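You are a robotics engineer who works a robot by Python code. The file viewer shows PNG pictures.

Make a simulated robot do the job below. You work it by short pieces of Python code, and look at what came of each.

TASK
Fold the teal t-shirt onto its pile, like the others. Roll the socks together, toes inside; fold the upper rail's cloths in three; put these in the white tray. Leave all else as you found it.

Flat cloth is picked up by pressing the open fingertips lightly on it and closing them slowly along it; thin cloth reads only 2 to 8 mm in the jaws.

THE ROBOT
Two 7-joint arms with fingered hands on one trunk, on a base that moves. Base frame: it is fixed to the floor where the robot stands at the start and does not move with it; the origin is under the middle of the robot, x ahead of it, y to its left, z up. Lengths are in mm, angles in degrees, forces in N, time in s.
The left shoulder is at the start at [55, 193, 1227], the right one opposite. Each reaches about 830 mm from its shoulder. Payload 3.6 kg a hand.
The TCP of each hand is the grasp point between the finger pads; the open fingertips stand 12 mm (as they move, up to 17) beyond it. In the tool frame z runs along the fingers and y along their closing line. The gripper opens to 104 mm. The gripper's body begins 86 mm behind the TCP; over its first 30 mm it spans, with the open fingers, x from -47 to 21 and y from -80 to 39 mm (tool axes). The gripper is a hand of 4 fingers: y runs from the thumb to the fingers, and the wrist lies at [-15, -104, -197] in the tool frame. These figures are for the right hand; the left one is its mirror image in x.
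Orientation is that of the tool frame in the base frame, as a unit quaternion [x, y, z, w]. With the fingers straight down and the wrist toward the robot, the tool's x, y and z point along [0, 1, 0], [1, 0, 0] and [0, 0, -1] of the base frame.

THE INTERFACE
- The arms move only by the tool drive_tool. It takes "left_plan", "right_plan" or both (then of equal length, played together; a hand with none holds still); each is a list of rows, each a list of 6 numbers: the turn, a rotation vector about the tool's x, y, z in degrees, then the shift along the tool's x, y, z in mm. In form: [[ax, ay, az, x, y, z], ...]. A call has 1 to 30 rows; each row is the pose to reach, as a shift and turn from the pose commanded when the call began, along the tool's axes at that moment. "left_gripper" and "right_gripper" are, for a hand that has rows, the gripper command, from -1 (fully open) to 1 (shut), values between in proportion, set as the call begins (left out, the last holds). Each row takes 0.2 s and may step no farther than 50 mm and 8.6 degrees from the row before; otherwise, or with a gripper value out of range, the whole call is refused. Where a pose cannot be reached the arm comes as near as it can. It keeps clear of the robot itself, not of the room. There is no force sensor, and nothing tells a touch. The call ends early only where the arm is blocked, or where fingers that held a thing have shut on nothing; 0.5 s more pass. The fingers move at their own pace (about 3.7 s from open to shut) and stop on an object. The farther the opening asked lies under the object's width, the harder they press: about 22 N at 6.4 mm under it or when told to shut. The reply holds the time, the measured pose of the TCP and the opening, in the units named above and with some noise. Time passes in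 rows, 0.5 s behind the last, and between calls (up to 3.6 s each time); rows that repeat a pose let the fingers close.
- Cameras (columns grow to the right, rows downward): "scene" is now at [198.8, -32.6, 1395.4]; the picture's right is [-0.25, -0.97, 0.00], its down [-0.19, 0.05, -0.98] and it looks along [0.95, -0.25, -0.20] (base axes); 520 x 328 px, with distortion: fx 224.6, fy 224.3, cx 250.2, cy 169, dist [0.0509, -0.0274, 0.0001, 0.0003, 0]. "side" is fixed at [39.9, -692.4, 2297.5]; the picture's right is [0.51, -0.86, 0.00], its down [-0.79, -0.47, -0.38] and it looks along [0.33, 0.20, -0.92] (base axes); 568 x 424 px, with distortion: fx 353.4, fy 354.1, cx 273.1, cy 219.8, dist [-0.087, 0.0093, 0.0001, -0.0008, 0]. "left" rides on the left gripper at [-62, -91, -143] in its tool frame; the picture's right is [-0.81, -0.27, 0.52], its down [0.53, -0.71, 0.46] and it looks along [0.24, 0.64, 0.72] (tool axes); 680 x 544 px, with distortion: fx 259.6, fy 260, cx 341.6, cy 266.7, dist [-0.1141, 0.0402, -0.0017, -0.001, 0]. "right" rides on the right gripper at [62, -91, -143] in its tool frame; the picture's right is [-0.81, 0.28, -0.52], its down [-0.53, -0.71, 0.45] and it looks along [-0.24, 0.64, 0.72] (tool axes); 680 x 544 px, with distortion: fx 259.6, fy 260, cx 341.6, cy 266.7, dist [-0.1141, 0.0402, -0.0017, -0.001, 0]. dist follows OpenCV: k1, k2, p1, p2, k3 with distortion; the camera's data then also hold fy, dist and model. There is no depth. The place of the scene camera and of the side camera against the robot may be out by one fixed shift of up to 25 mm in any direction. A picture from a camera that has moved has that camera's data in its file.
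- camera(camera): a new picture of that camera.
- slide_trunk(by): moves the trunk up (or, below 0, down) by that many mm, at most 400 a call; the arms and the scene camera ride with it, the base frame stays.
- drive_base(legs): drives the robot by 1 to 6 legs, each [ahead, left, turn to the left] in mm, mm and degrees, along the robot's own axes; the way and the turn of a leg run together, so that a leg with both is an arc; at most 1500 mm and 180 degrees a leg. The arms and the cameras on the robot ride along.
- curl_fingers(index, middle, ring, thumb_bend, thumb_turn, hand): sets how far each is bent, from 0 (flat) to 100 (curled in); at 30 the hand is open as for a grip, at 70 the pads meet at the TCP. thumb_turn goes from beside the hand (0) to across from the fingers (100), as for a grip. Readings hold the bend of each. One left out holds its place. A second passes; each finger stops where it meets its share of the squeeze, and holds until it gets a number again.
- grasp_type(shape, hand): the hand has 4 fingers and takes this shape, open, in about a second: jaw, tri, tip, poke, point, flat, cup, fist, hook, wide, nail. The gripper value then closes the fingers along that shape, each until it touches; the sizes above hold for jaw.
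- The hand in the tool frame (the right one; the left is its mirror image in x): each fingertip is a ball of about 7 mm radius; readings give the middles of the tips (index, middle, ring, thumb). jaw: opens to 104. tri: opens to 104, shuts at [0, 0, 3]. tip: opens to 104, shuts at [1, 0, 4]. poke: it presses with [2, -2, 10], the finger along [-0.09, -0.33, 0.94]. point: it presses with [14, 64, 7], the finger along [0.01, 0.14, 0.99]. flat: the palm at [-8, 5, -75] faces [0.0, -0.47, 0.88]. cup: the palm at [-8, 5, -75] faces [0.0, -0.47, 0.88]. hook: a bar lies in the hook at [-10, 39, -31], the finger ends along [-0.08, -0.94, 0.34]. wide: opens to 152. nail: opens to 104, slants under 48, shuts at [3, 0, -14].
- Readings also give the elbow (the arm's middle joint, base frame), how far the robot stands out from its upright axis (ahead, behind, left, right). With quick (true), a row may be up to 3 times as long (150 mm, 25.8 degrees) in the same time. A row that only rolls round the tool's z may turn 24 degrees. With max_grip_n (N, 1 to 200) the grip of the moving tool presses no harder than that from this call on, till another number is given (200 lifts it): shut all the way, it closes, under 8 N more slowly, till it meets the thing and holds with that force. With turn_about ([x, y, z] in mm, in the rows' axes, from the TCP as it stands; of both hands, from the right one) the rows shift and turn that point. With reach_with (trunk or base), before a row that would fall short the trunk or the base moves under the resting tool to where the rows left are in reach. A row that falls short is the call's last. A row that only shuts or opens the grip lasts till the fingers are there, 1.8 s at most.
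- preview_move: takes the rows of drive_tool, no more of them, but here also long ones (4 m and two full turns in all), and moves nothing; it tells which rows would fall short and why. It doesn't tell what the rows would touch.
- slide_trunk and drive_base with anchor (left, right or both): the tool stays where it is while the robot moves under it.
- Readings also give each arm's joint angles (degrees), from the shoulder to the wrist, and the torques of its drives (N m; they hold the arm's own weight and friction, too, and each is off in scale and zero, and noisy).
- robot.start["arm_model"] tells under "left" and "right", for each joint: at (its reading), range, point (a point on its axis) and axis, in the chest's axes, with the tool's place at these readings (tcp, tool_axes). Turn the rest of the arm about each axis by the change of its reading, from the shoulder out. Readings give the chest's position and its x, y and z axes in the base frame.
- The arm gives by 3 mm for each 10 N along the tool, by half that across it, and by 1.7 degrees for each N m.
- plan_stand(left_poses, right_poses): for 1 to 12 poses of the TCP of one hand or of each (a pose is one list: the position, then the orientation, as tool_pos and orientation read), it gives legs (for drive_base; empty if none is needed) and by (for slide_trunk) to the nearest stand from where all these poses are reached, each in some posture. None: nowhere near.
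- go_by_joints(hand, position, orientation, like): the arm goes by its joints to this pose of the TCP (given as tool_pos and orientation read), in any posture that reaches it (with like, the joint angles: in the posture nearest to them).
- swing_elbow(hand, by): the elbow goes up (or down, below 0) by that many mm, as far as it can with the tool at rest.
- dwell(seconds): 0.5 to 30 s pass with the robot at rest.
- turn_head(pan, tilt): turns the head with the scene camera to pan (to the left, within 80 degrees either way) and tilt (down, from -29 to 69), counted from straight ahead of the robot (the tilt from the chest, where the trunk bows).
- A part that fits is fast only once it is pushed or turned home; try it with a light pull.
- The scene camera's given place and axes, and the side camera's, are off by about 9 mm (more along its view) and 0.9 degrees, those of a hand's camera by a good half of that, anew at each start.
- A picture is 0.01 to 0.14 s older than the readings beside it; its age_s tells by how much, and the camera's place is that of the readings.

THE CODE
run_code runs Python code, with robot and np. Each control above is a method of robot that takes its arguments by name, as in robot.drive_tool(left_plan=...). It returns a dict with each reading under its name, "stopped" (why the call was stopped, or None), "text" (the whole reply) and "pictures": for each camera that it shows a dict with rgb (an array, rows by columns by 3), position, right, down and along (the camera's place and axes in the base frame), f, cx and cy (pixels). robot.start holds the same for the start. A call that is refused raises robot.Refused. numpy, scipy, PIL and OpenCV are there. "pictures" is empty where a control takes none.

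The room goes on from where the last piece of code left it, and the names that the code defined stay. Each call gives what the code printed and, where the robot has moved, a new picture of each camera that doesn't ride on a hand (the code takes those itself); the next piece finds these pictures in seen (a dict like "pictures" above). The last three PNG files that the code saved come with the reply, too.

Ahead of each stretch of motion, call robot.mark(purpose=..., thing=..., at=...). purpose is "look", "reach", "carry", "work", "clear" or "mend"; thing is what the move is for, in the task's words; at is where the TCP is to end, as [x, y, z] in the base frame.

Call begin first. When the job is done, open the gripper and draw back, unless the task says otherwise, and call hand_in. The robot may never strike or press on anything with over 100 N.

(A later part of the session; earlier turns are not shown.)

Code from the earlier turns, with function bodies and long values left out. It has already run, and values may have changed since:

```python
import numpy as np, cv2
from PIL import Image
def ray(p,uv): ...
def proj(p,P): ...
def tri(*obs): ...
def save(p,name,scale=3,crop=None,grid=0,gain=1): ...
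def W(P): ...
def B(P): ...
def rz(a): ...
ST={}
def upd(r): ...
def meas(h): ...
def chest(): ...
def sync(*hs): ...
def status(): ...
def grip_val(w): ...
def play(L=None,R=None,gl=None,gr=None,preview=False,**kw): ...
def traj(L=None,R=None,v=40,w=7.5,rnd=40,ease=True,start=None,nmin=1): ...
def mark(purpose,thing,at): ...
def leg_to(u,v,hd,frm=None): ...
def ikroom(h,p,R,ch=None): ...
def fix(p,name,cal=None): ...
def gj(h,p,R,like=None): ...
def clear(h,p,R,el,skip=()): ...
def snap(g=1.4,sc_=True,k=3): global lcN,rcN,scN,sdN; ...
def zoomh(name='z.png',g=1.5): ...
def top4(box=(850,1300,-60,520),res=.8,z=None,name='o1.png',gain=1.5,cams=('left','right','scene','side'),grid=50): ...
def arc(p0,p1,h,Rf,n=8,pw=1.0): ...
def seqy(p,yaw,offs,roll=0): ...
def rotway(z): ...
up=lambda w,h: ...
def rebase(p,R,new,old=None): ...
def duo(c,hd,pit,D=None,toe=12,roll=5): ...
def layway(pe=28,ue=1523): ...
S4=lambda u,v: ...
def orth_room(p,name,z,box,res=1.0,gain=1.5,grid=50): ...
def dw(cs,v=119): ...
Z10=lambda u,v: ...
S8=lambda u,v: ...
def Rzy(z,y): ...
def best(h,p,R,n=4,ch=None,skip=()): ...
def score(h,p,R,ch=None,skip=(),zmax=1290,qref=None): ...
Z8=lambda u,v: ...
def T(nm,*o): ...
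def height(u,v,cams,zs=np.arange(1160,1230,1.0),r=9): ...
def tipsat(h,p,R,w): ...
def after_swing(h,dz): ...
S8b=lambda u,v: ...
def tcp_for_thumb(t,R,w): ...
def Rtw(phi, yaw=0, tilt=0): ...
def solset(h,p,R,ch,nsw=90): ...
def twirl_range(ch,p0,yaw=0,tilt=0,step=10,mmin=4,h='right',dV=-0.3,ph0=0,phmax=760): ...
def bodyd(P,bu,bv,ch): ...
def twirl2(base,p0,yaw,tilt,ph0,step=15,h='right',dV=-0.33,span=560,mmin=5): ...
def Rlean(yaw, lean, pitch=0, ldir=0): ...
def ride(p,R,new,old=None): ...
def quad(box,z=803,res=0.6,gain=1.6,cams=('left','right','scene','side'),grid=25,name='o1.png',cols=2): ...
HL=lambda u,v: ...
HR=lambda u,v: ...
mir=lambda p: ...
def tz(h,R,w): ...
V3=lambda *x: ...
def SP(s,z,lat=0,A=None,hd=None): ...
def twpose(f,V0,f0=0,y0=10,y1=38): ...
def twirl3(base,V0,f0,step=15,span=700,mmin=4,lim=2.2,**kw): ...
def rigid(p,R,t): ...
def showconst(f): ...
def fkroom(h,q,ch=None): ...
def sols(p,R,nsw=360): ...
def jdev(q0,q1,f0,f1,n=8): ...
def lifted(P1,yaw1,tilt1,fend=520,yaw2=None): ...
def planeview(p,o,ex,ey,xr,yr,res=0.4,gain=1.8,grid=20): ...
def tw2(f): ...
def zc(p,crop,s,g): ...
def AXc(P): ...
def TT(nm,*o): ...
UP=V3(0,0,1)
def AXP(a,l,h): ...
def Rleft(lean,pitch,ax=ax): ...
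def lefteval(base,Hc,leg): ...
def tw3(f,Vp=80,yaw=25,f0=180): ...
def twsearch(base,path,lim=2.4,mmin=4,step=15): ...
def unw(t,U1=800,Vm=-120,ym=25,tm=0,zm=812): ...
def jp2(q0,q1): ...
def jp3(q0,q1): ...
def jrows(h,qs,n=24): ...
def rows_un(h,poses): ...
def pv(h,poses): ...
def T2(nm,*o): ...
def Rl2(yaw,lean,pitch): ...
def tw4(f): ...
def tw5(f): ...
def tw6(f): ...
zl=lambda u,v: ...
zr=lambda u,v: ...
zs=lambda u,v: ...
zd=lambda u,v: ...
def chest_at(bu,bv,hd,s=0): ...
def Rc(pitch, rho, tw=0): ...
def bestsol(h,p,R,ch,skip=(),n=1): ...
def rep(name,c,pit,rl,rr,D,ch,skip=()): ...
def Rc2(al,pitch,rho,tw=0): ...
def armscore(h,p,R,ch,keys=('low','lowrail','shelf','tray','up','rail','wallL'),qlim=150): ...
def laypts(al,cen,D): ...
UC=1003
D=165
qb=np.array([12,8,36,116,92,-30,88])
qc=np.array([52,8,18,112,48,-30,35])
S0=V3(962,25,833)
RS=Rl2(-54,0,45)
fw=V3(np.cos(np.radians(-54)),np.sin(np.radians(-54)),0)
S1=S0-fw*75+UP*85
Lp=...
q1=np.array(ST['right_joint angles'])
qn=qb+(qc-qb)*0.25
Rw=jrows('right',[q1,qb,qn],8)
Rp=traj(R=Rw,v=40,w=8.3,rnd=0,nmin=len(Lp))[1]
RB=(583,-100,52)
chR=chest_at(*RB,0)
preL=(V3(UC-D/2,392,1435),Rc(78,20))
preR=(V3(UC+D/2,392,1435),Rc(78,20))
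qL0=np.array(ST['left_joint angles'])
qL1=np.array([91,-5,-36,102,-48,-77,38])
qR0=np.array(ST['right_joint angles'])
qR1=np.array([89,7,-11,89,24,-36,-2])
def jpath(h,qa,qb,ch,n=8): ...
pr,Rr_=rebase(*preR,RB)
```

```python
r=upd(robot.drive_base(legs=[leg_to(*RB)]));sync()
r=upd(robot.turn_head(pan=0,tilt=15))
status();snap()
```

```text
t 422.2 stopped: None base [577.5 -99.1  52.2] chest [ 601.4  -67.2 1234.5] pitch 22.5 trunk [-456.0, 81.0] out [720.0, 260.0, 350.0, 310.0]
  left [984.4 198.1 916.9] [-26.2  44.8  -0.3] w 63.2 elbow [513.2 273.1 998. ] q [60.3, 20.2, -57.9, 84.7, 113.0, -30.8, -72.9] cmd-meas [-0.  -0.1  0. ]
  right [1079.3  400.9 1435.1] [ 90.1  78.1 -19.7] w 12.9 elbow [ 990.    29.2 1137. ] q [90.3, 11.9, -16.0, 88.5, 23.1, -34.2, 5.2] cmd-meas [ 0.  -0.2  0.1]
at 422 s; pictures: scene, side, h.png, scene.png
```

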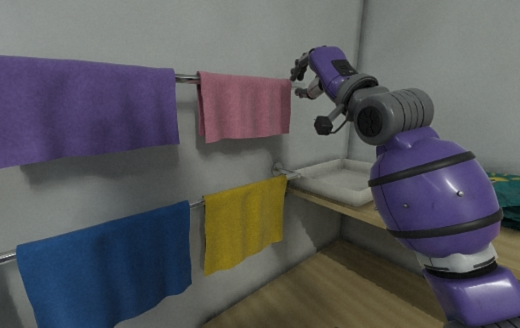

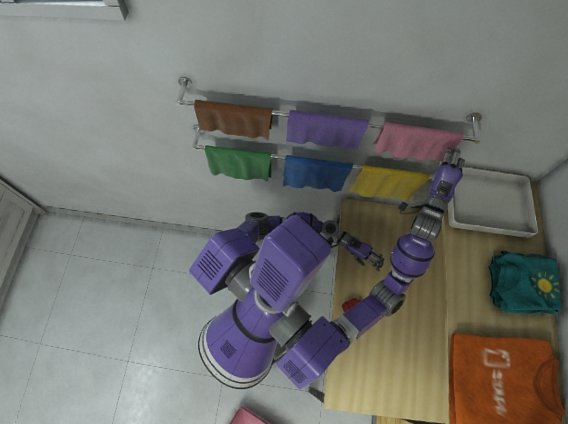

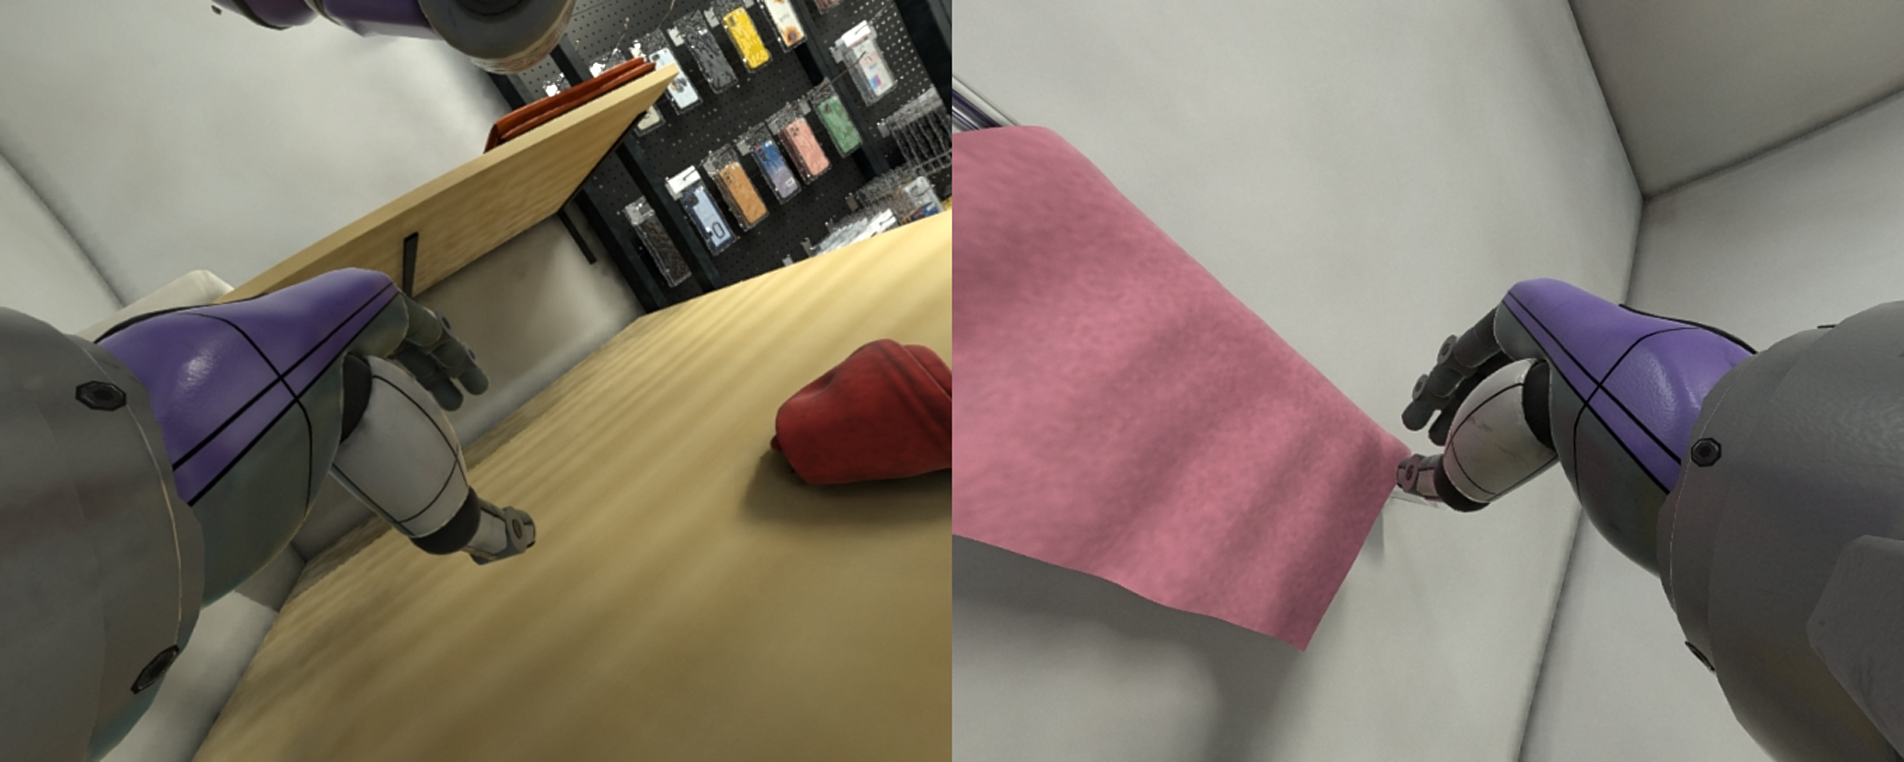

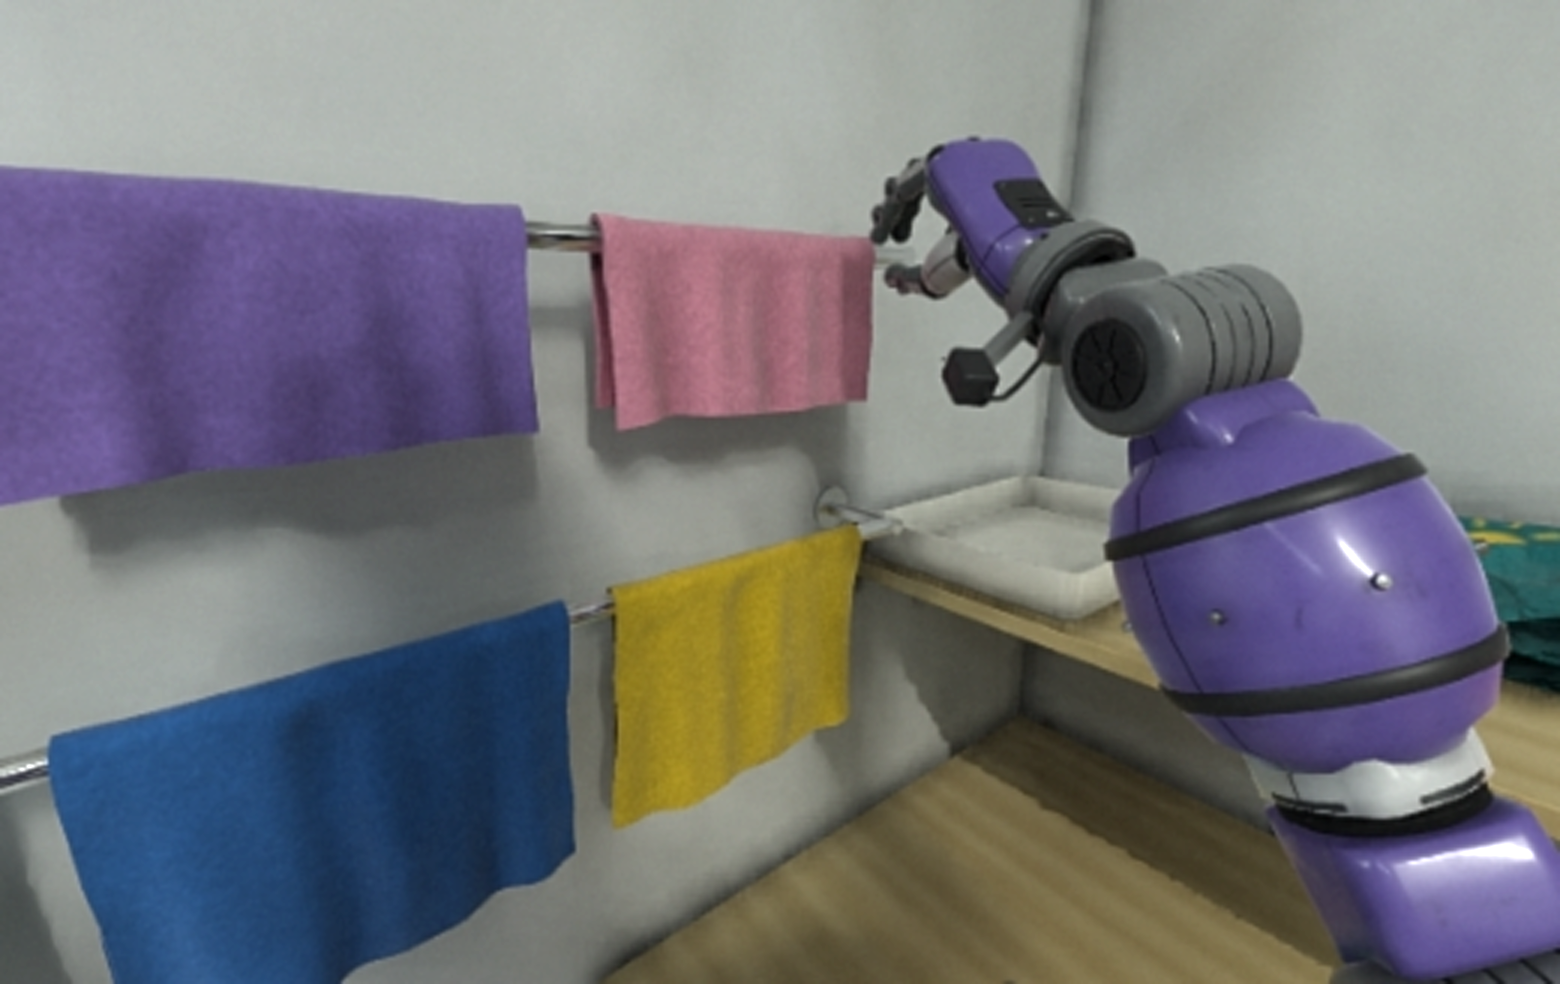

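```python
sc1,rc1,sd1=fix(scN,'scene'),fix(rcN,'right'),fix(sdN,'side')
save(scN,'a.png',8,crop=(165,60,315,155),grid=10,gain=1.4)
save(sdN,'b.png',8,crop=(360,105,500,205),grid=10,gain=1.4)
im1=planeview(sc1,V3(0,447,0),V3(1,0,0),UP,(840,1180),(1290,1470),0.4,1.5,20)
im2=planeview(rc1,V3(0,447,0),V3(1,0,0),UP,(840,1180),(1290,1470),0.4,1.5,20)
Image.fromarray(np.hstack([im1,im2])).save('c.png')
```

```text
at 422 s; pictures: a.png, b.png, c.png
```

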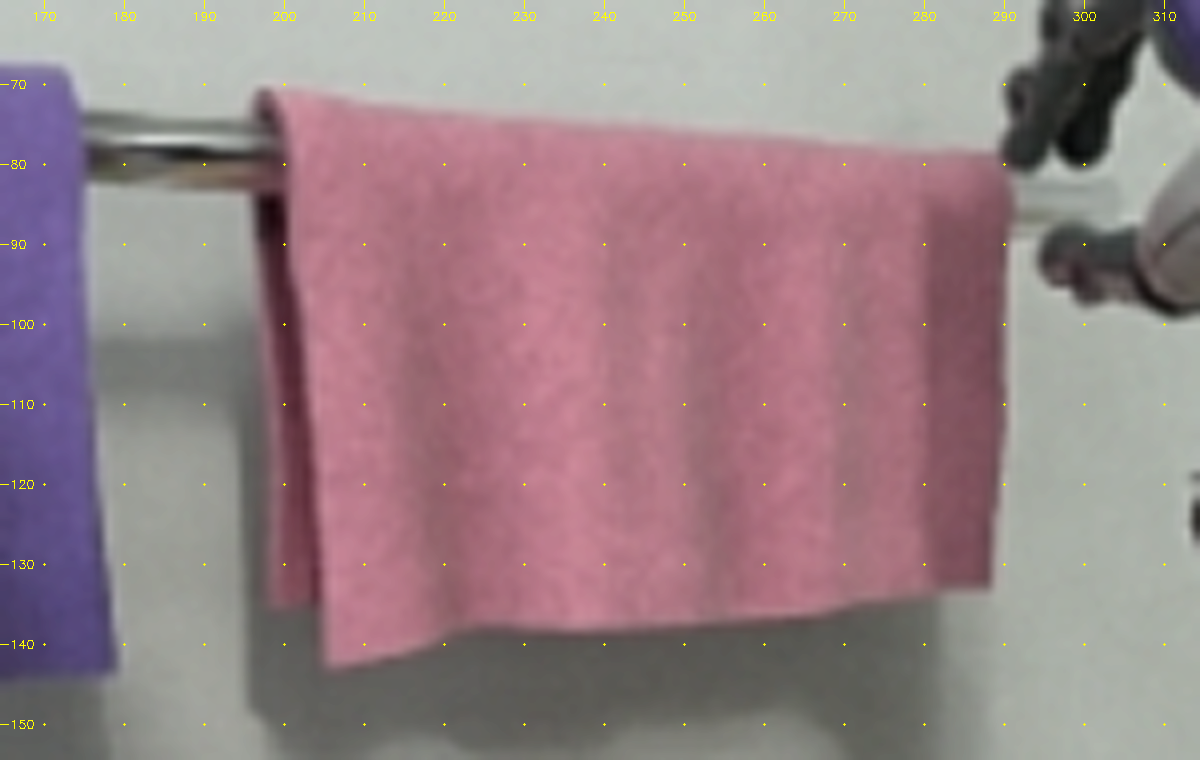

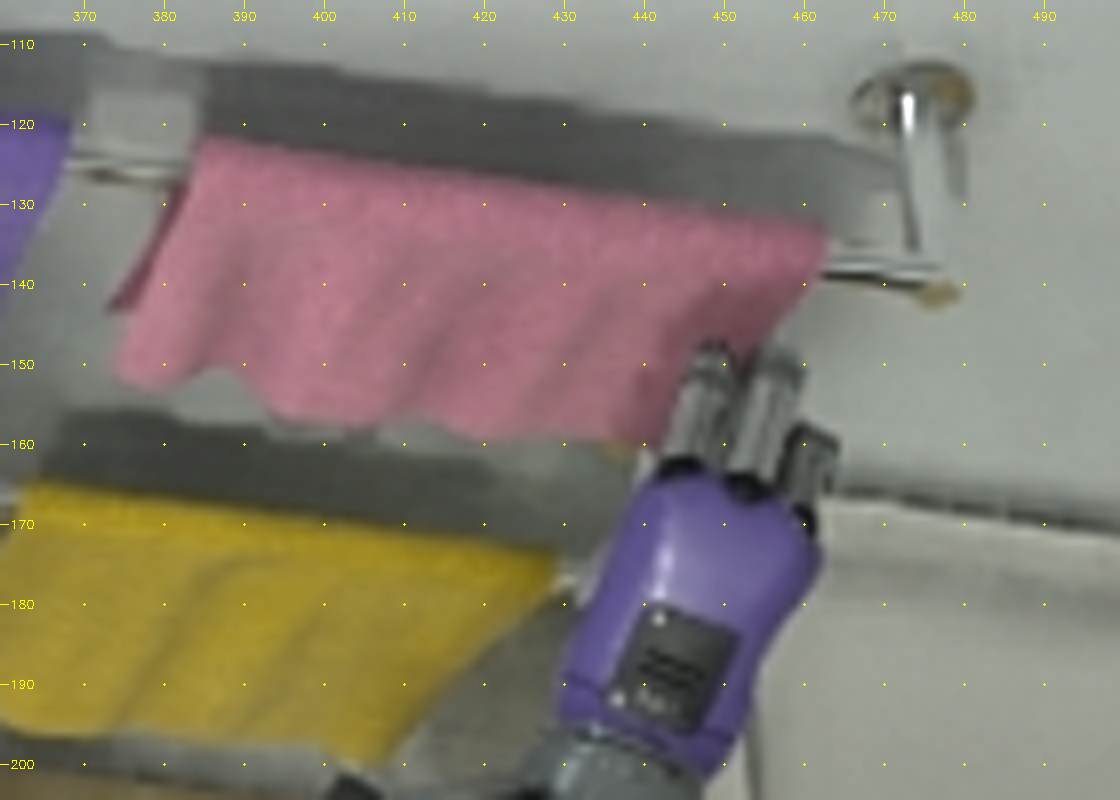

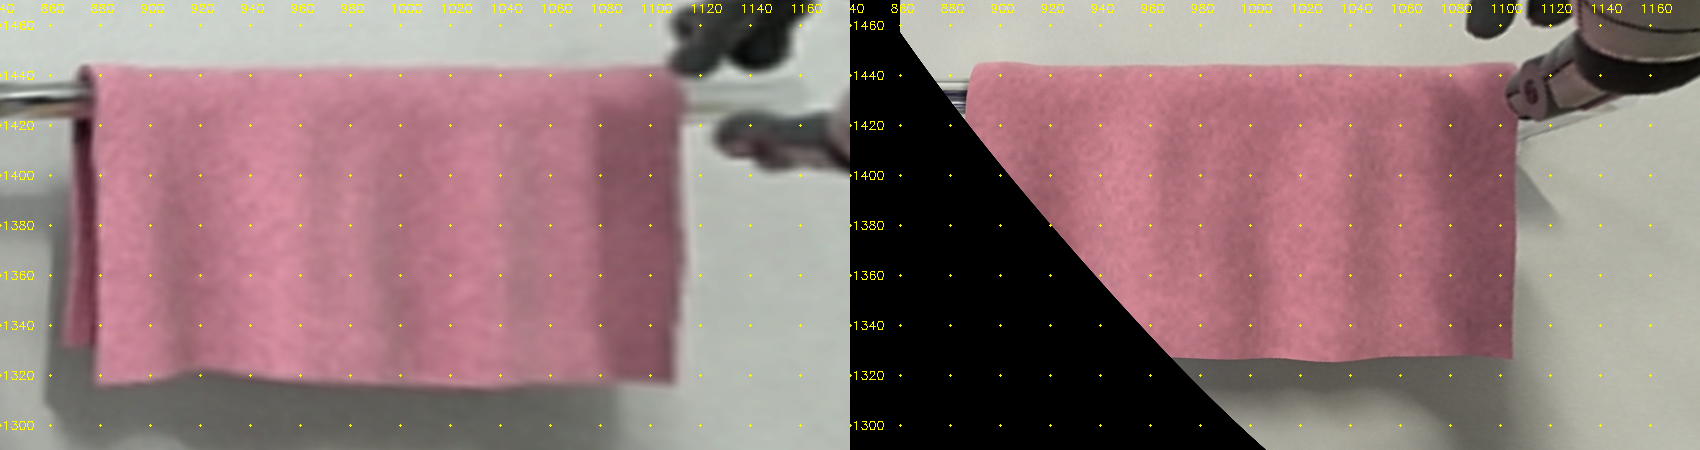

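```python
PIC1=(lcN,rcN,scN,sdN)
UC=1000
pl=V3(UC-D/2-4,392,1435)
mark('reach','upper rail cloth (pink)',pl)
try:
    r=gj('left',pl,Rc(78,20),like=qL1)
    r=upd(robot.grasp_type(shape='tri',hand='left'))
except robot.Refused as e:
    print('refused',e)
status();snap()
print(ST['left_fingertips'],ST['right_fingertips'])
```

```text
t 426.9 stopped: None base [577.5 -99.1  52.2] chest [ 601.4  -67.2 1234.7] pitch 22.5 trunk [-456.0, 81.0] out [720.0, 260.0, 310.0, 310.0]
  left [ 913.9  392.4 1434.9] [ 90.8  77.9 -20.6] w 101.9 elbow [ 566.2  304.1 1400. ] q [147.9, 16.5, -103.6, 103.0, 8.4, -102.7, 98.6] cmd-meas [-0.2 -0.   0.4]
  right [1079.3  400.9 1435.1] [ 90.2  78.1 -19.6] w 12.9 elbow [ 989.6   28.3 1137. ] q [90.2, 11.9, -16.0, 88.5, 23.1, -34.2, 5.2] cmd-meas [ 0.  -0.2  0.1]
[[-9.6, 57.8, 2.3], [8.3, 59.7, 4.2], [25.7, -6.8, -52.7], [-0.2, -58.9, 2.6]] [[8.5, 13.2, 3.7], [-8.8, 14.4, 4.4], [-25.3, -6.6, -56.4], [1.0, -16.3, 3.8]]
at 427 s; pictures: scene, side, h.png, scene.png
```

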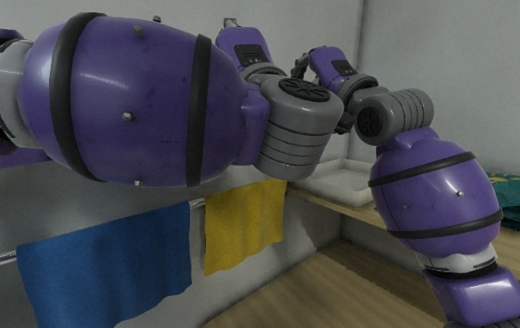

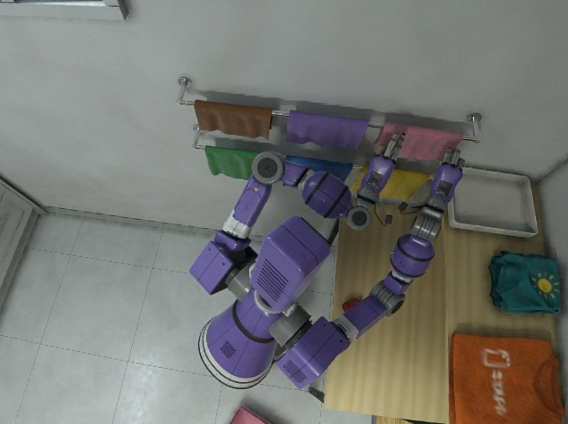

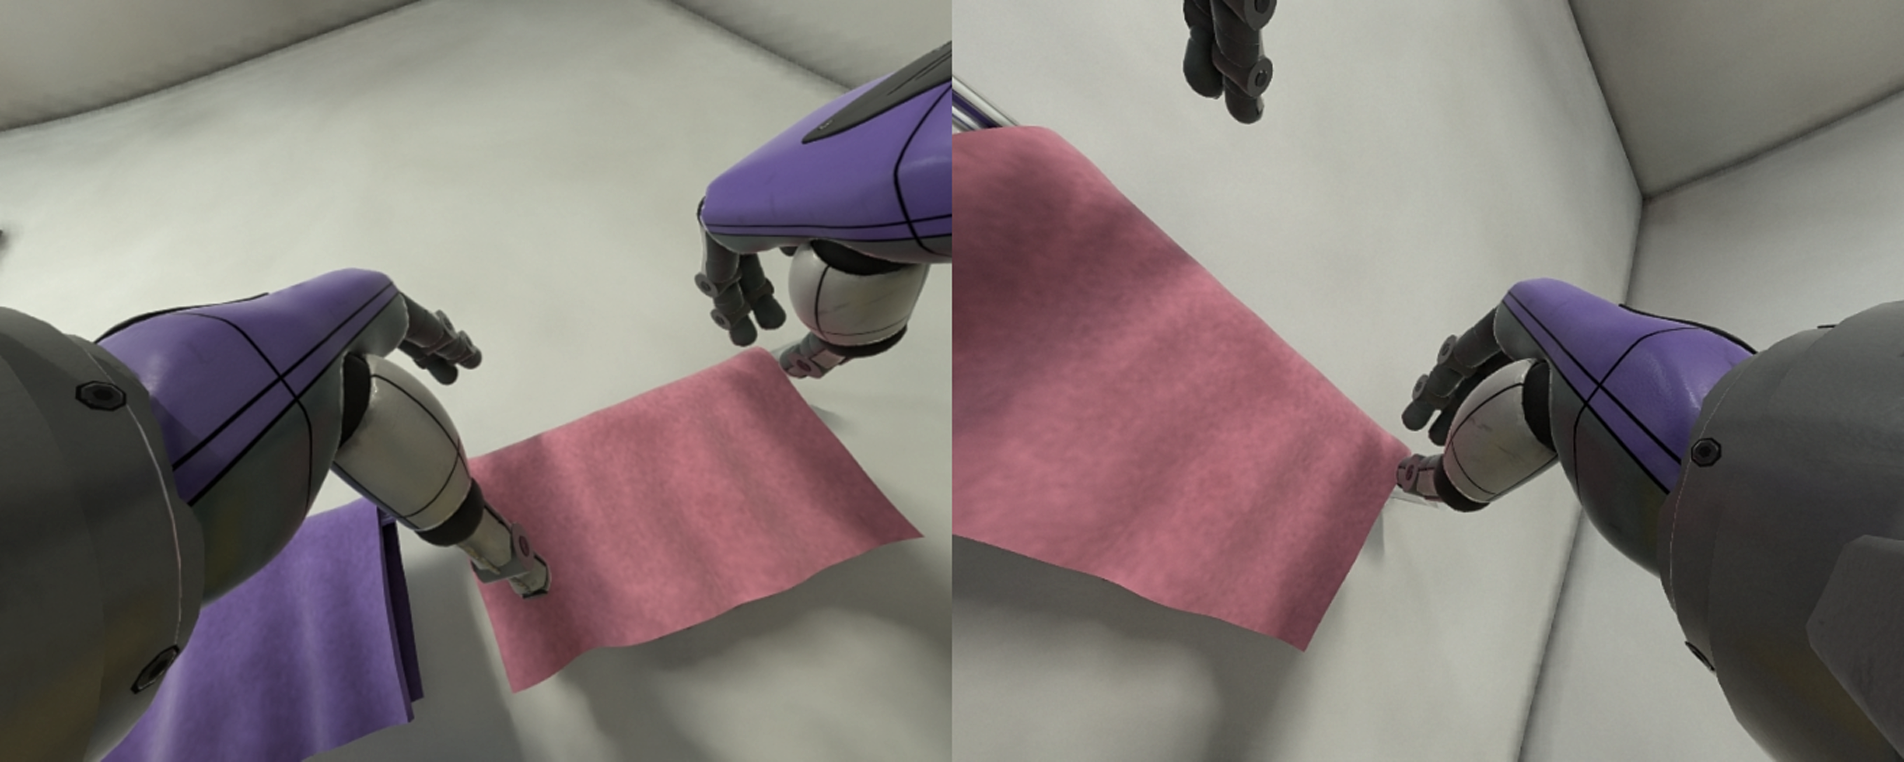

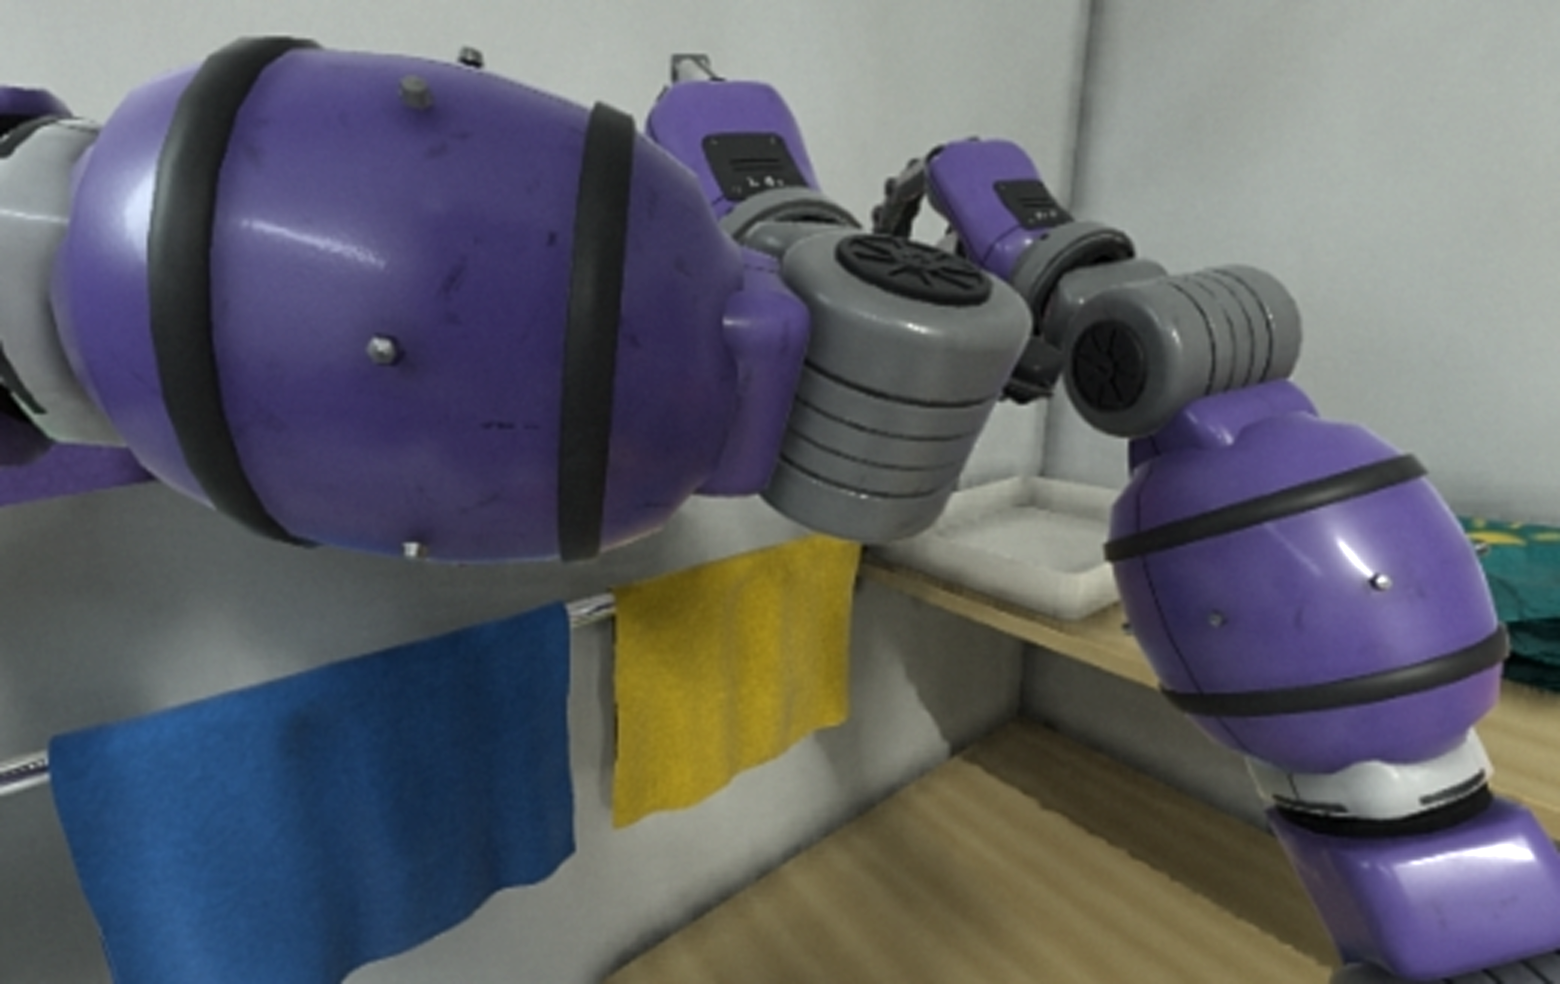

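```python
lc2,rc2=fix(lcN,'left'),fix(rcN,'right')
def TW(nm,*o):
    X,e=tri(*o);print(nm,W(X),'err',e);return W(X)
def pinkmask(p):
    im=p['rgb'].astype(float);return (im[...,0]-im[...,1])/(im.sum(2)+10)
save(lcN,'a.png',4,crop=(260,220,680,530),grid=20,gain=1.5)
save(rcN,'b.png',3.2,crop=(0,40,380,490),grid=20,gain=1.5)
print(W(lc2['position']),W(rc2['position']),W(sc1['position']))
pr,Rr_=meas('right')
for t in ST['right_fingertips']: print('scene tip',proj(sc1,B(pr+Rr_@np.array(t))),'left cam',proj(lc2,B(pr+Rr_@np.array(t))),'side',proj(sd1,B(pr+Rr_@np.array(t))))
pl,Rl_=meas('left')
for t in ST['left_fingertips']: print('right cam',proj(rc2,B(pl+Rl_@np.array(t))))
```

```text
[ 922.8  228.2 1380.6] [ 974.   269.  1372.7] [ 684.1   51.4 1383. ]
scene tip [291.3  74.4] left cam [528.1 235.1] side [448.7 146.9]
scene tip [298.3  73.5] left cam [547.  222.6] side [454.8 148.6]
scene tip [323.   73.3] left cam [617.6 162.6] side [453.6 169.4]
scene tip [296.   88.4] left cam [566.7 255.9] side [447.  155.1]
right cam [210.8  67.9]
right cam [182.3  48.7]
right cam [-9999. -9999.]
right cam [-285.7   96.7]
at 427 s; pictures: a.png, b.png
```

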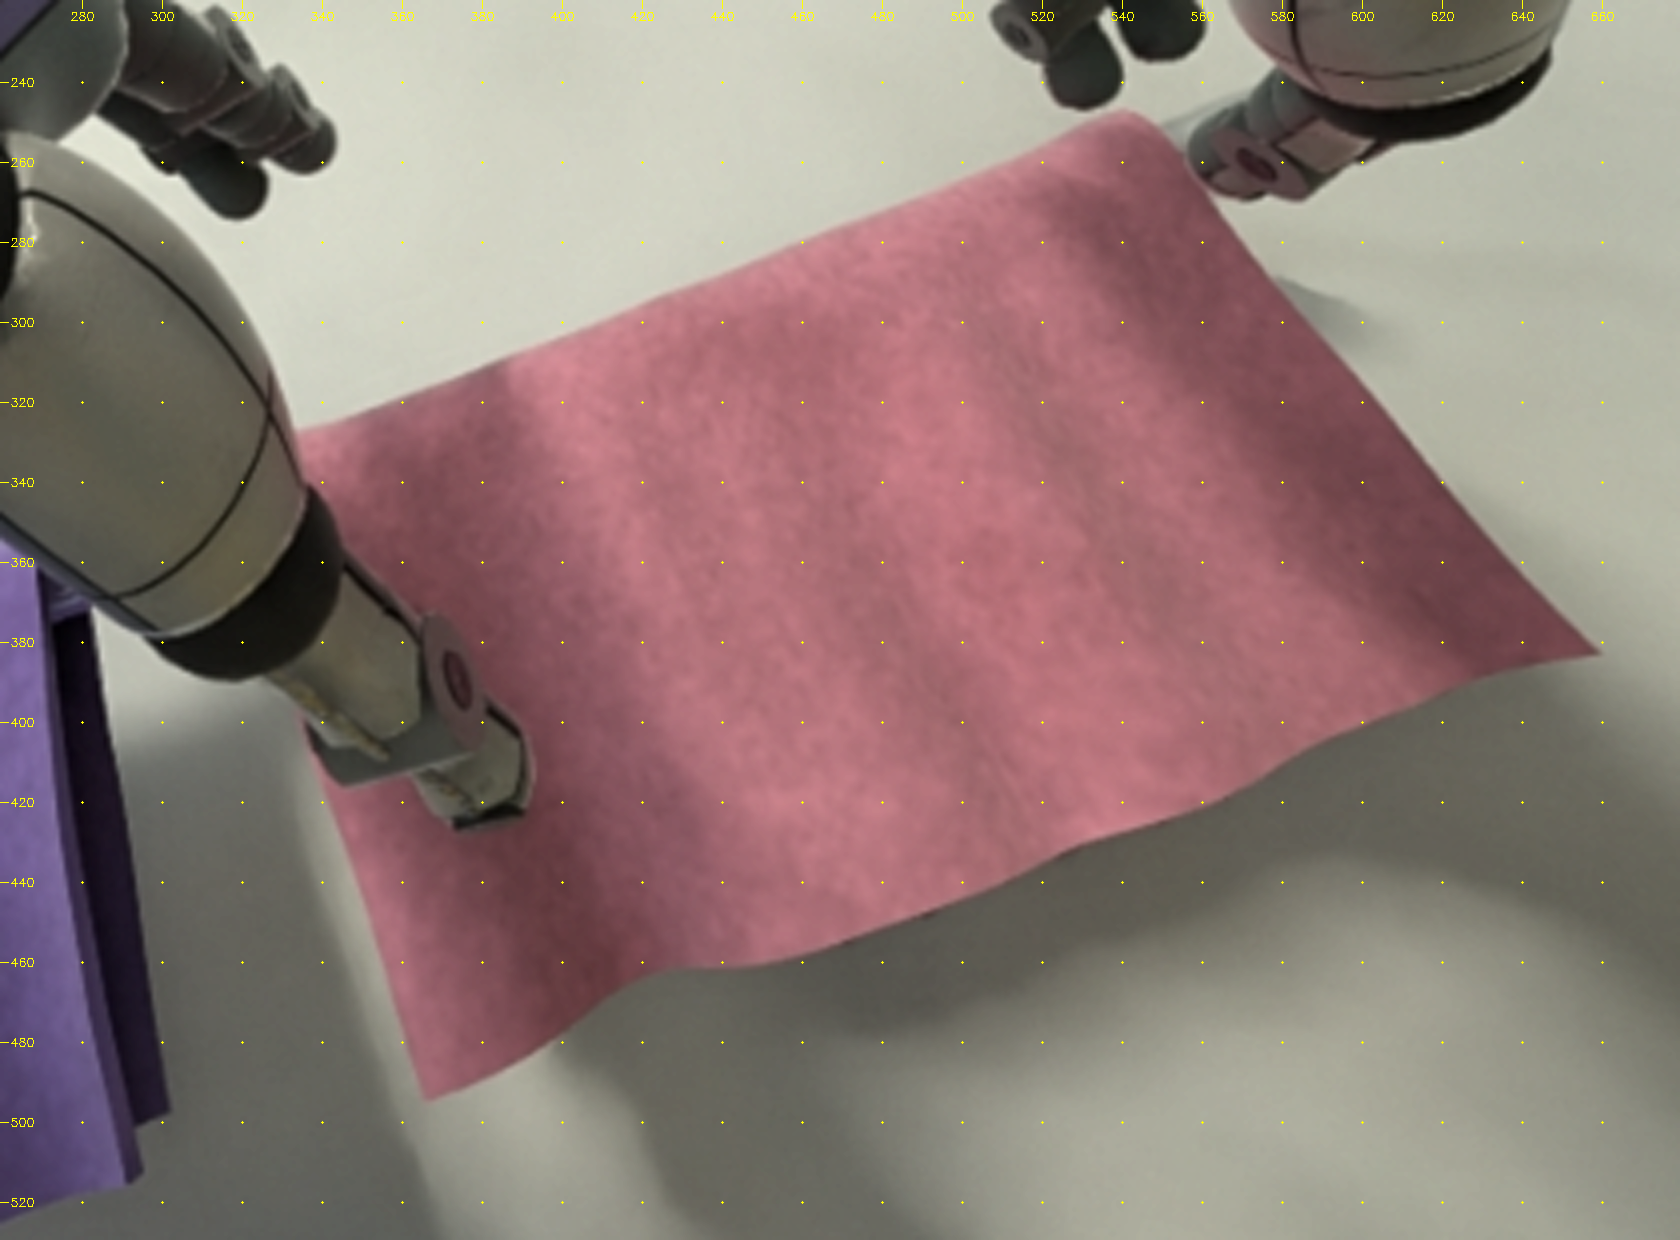

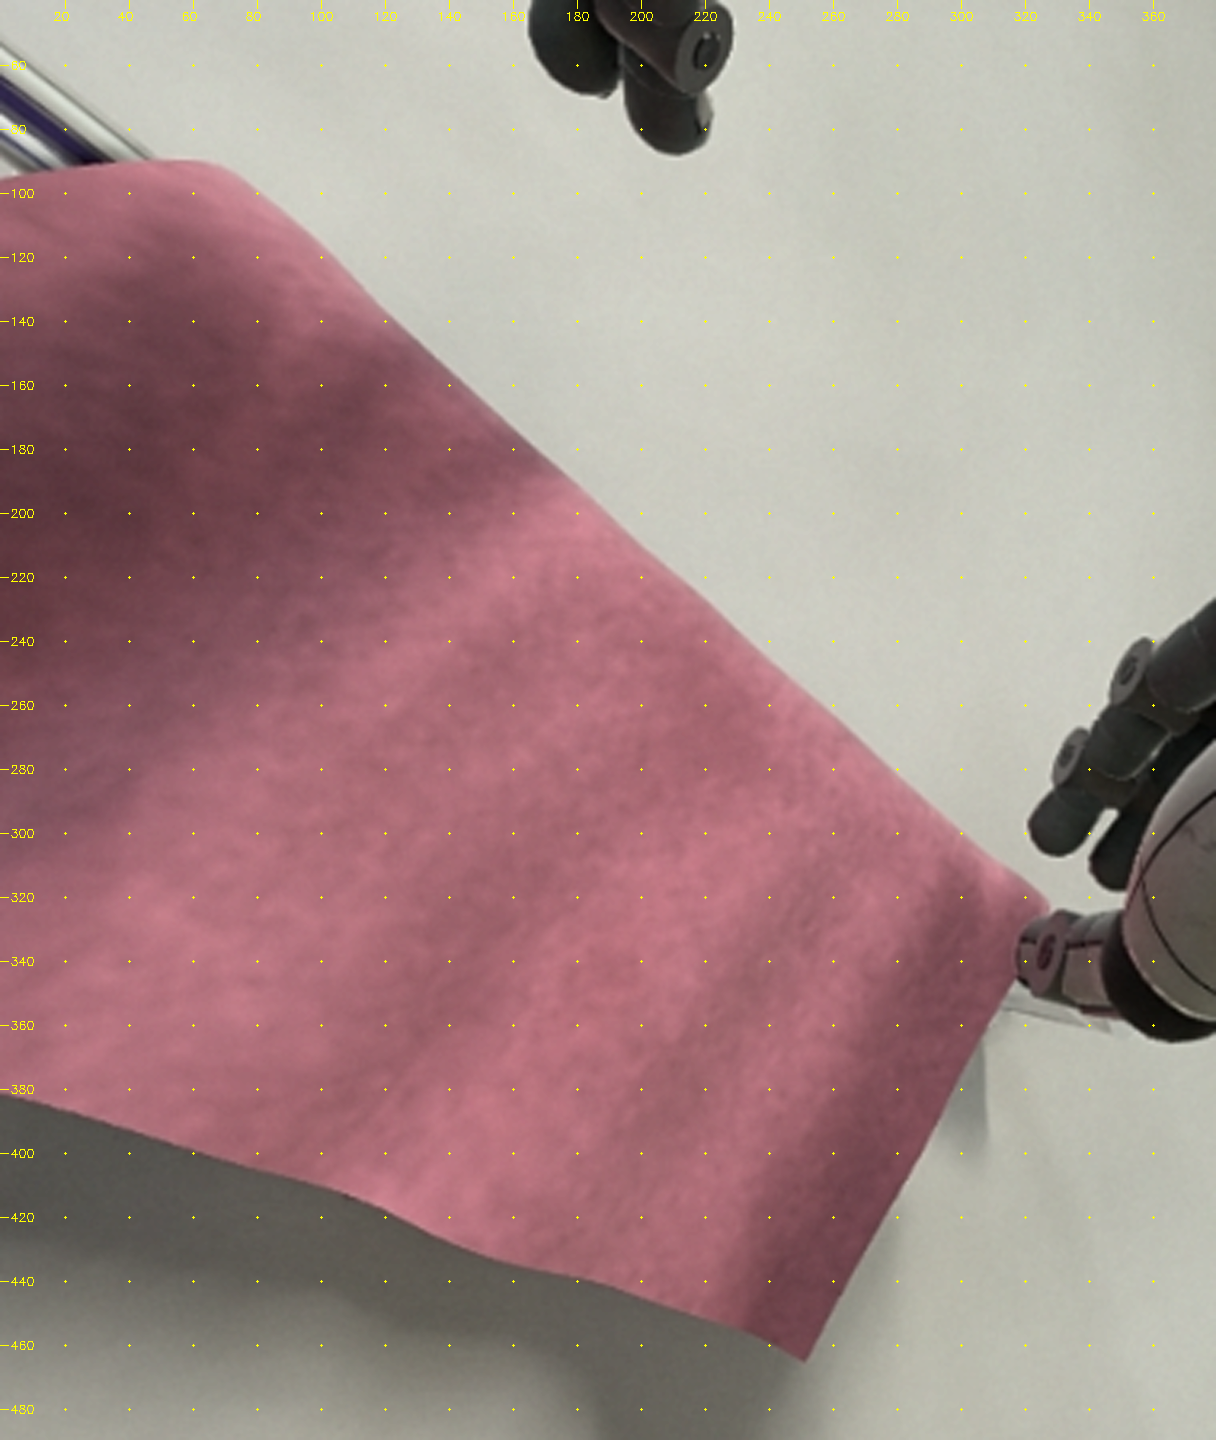

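```python
def shifted(p,du,dv,dist):
    q=dict(p);q['position']=np.array(p['position'])-np.array(p['right'])*du*dist/p['f']-np.array(p['down'])*dv*dist/p['f'];return q
sc1c=shifted(sc1,1.3,3.2,480);sd1c=shifted(sd1,1.2,1.8,1000)
TW('BR',(lc2,(659.5,382.8)),(rc2,(251.3,464.8)));TW('BR3',(lc2,(659.5,382.8)),(rc2,(251.3,464.8)),(sc1c,(288.3,133)))
TW('BL',(lc2,(366,494.8)),(sc1c,(205.5,143)));TW('BL3',(lc2,(366,494.8)),(sc1c,(205.5,143)),(sd1c,(374,151.5)))
TW('backL',(sc1c,(198.5,135.5)),(sd1c,(373,143.3)))
TW('TL',(rc2,(66,91)),(sc1c,(198.5,70.7)))
TW('TR',(lc2,(543,247.5)),(rc2,(327,322)),(sc1c,(289,79)))
TW('purpleBR',(lc2,(293,514)),(sc1c,(179,144)))
# tangent lines in the V-z plane
def vz(p,uv):
    o=W(p['position']);d=W(ray(p,uv));n=np.array([-d[2],d[1]]);n/=np.linalg.norm(n);return n,n@o[1:],o,d
for nm,p,uv in(('L top',lc2,(380,311.5)),('L top',lc2,(500,264)),('R top',rc2,(120,137)),('R top',rc2,(260,264)),('S top',sc1c,(220,73.5)),('S top',sc1c,(270,77.5)),('side top',sd1c,(400,123.8)),('side top',sd1c,(450,131)),('S rail',sc1c,(186,78.6)),('S railtop',sc1c,(186,74.2)),('S railbot',sc1c,(186,83)),('side rail',sd1c,(375,126)),('side rail',sd1c,(468,137.7)),('R railtop',rc2,(20,68))):
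    n,c,o,d=vz(p,uv);X=o+d*(455-o[1])/d[1];Y=o+d*(1440-o[2])/d[2];print(nm,'at V455',X.round(1),'elev',round(np.degrees(np.arctan2(d[2],d[1])),1),'V at z1440',round(Y[1],1))
```

```text
BR [1094.9  433.2 1328.7] err [1.5 1.5]
BR3 [1108.5  450.4 1323.9] err [1.4 1.9 0.6]
BL [ 884.6  463.7 1320.1] err [0.6 0.6]
BL3 [ 883.4  456.6 1320.8] err [2.4 2.4 2. ]
backL [ 875.6  474.9 1335.3] err [0.3 0.3]
TL [ 881.4  465.1 1452. ] err [1.1 1.1]
TR [1119.2  463.6 1450.4] err [2.7 1.7 1.3]
purpleBR [ 829.5  459.5 1324.7] err [0.5 0.5]
L top at V455 [ 944.9  455.  1445.9] elev 16.1 V at z1440 434.6
L top at V455 [1066.7  455.  1446.7] elev 16.2 V at z1440 432.1
R top at V455 [ 913.3  455.  1447.2] elev 21.8 V at z1440 437.0
R top at V455 [1028.8  455.  1447. ] elev 21.8 V at z1440 437.5
S top at V455 [ 920.7  455.  1450.1] elev 8.6 V at z1440 388.3
S top at V455 [1048.6  455.  1450.4] elev 8.6 V at z1440 386.4
side top at V455 [ 920.   455.  1469.9] elev -49.9 V at z1440 480.1
side top at V455 [1066.2  455.  1468.5] elev -50.0 V at z1440 478.9
S rail at V455 [ 852.3  455.  1437.1] elev 6.8 V at z1440 479.5
S railtop at V455 [ 853.1  455.  1444.2] elev 7.7 V at z1440 424.5
S railbot at V455 [ 851.6  455.  1430. ] elev 5.7 V at z1440 554.5
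side rail at V455 [ 853.9  455.  1446. ] elev -50.7 V at z1440 459.9
side rail at V455 [1128.2  455.  1450.6] elev -50.6 V at z1440 463.7
R railtop at V455 [ 874.8  455.  1440.8] elev 20.1 V at z1440 452.8
at 427 s; pictures: none, as the robot has not moved
```

```python
UC=997;D=176
def both(v,z,pit,uc=None,d=None,rl=20,rr=20):
    uc=UC if uc is None else uc;d=D if d is None else d
    return (V3(uc-d/2,v,z),Rc(pit,rl)),(V3(uc+d/2,v,z),Rc(pit,rr))
def ways(lst,**k):
    x=[both(*a,**k) for a in lst];return [a[0] for a in x],[a[1] for a in x]
Lw,Rw=ways([(398,1350,112),(414,1327,120)])
Lp,Rp=traj(Lw,Rw,v=30,w=7)
print(len(Lp),pv('left',Lp),pv('right',Rp))
L2,R2=ways([(398,1350,112),(414,1327,120),(452,1333,120),(400,1400,105),(315,1590,85)])
a,b=traj(L2,R2,v=45,w=8);print(len(a),pv('left',a),pv('right',b))
play(a,b,preview=True)
for p,R in (Lp[len(Lp)//2],Lp[-1]):
    sol,d=ikroom('left',p,R);sol=sol[(abs(sol[:,4])<120)&(sol[:,10]>5)];sol=sol[np.argsort(sol[:,9])]
    for s in sol[::4]: print(s[:7].round(),s[7:10].round())
    print()
```

```text
8 ok ok
14 ok ok
every row is in reach
left fingertips at the last pose, as now bent (base frame): [[649.0, -724.0, 1647.0], [649.0, -706.0, 1648.0], [585.0, -695.0, 1586.0], [638.0, -719.0, 1531.0]]
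right fingertips at the last pose, as now bent (base frame): [[714.0, -871.0, 1602.0], [715.0, -887.0, 1604.0], [654.0, -907.0, 1588.0], [711.0, -880.0, 1575.0]]
[ 59. -16. -20. 105. -99. -22.  60.] [ 658.  162. 1004.]
[ 62.  -9. -26. 105. -92. -30.  58.] [ 641.  196. 1007.]
[ 65.  -3. -32. 105. -86. -38.  59.] [ 624.  229. 1016.]
[ 70.   4. -38. 105. -81. -46.  60.] [ 609.  260. 1032.]
[ 75.   9. -45. 105. -77. -54.  62.] [ 595.  288. 1053.]
[ 81.  14. -53. 105. -73. -62.  65.] [ 583.  313. 1080.]
[ 87.  18. -61. 105. -68. -70.  68.] [ 573.  333. 1111.]
[ 95.  22. -70. 105. -63. -77.  71.] [ 566.  348. 1145.]
[103.  23. -80. 105. -58. -85.  75.] [ 562.  358. 1182.]
[119.  24. -99. 105. -46. -98.  85.] [ 563.  360. 1258.]
[ 135.   19. -118.  105.  -32. -108.   98.] [ 575.  338. 1330.]

[ 56.  -9. -17.  95.  21.  27. -58.] [624. 181. 986.]
[ 58.  -3. -23.  95.  40.  31. -72.] [605. 211. 990.]
[  66.   10.  -38.   95. -115.  -43.   93.] [ 573.  267. 1016.]
[  70.   15.  -46.   95. -106.  -50.   89.] [ 560.  292. 1036.]
[ 76.  19. -55.  95.  82.  58. -93.] [ 551.  315. 1061.]
[ 83.  23. -64.  95.  89.  65. -93.] [ 545.  334. 1090.]
[ 90.  25. -74.  95.  95.  73. -93.] [ 542.  349. 1122.]
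[ 98.  27. -85.  95. 101.  81. -92.] [ 542.  359. 1155.]
[106.  27. -95.  95. -72. -88.  90.] [ 546.  364. 1190.]
[ 113.   25. -106.   95.  -66.  -95.   93.] [ 554.  364. 1224.]
[ 121.   23. -116.   95.  -59. -102.   96.] [ 564.  359. 1257.]
at 427 s; pictures: scene, side
```

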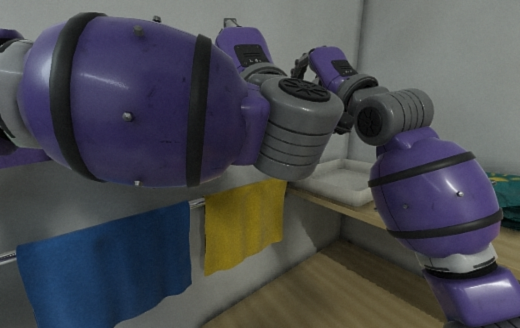

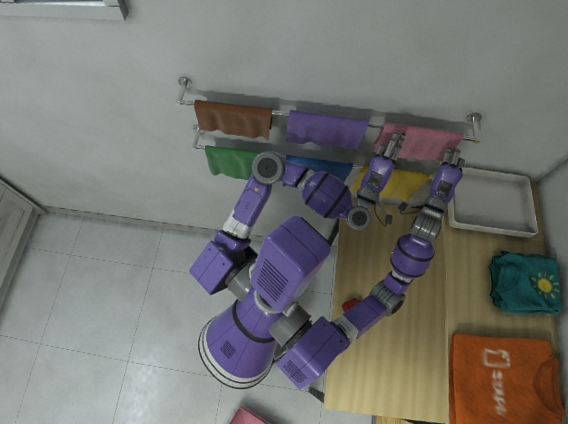

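```python
mark('reach','upper rail cloth (pink)',Rp[-1][0])
Lp,Rp=traj(Lw,Rw,v=24,w=5.5)
r=play(Lp,Rp,gl=grip_val(44),gr=grip_val(44),max_grip_n=12)
status();snap()
print(ST['left_fingertips'],ST['right_fingertips'])
```

```text
t 429.4 stopped: None base [577.6 -99.2  52.2] chest [ 601.4  -67.3 1234.8] pitch 22.5 trunk [-456.0, 81.0] out [740.0, 260.0, 350.0, 260.0]
  left [ 908.7  414.1 1326.5] [-89.7  59.8 159.7] w 44.1 elbow [ 574.2  351.7 1282. ] q [125.9, 20.2, -123.6, 95.0, -53.1, -106.8, 99.7] cmd-meas [ 0.3 -0.1  0.5]
  right [1085.1  413.6 1326.8] [-90.   60.1 160.2] w 41.1 elbow [ 911.9   50.  1060. ] q [74.9, -2.1, -12.7, 60.4, 17.9, 42.5, 4.5] cmd-meas [-0.1  0.4  0.2]
[[-9.1, 28.7, 4.5], [8.3, 28.3, 4.4], [24.4, -6.3, -55.4], [-0.2, -30.3, 2.3]] [[8.4, 29.5, 4.2], [-9.5, 29.2, 4.3], [-25.3, -6.6, -56.4], [-0.1, -29.9, 2.9]]
at 429 s; pictures: scene, side, h.png, scene.png
```

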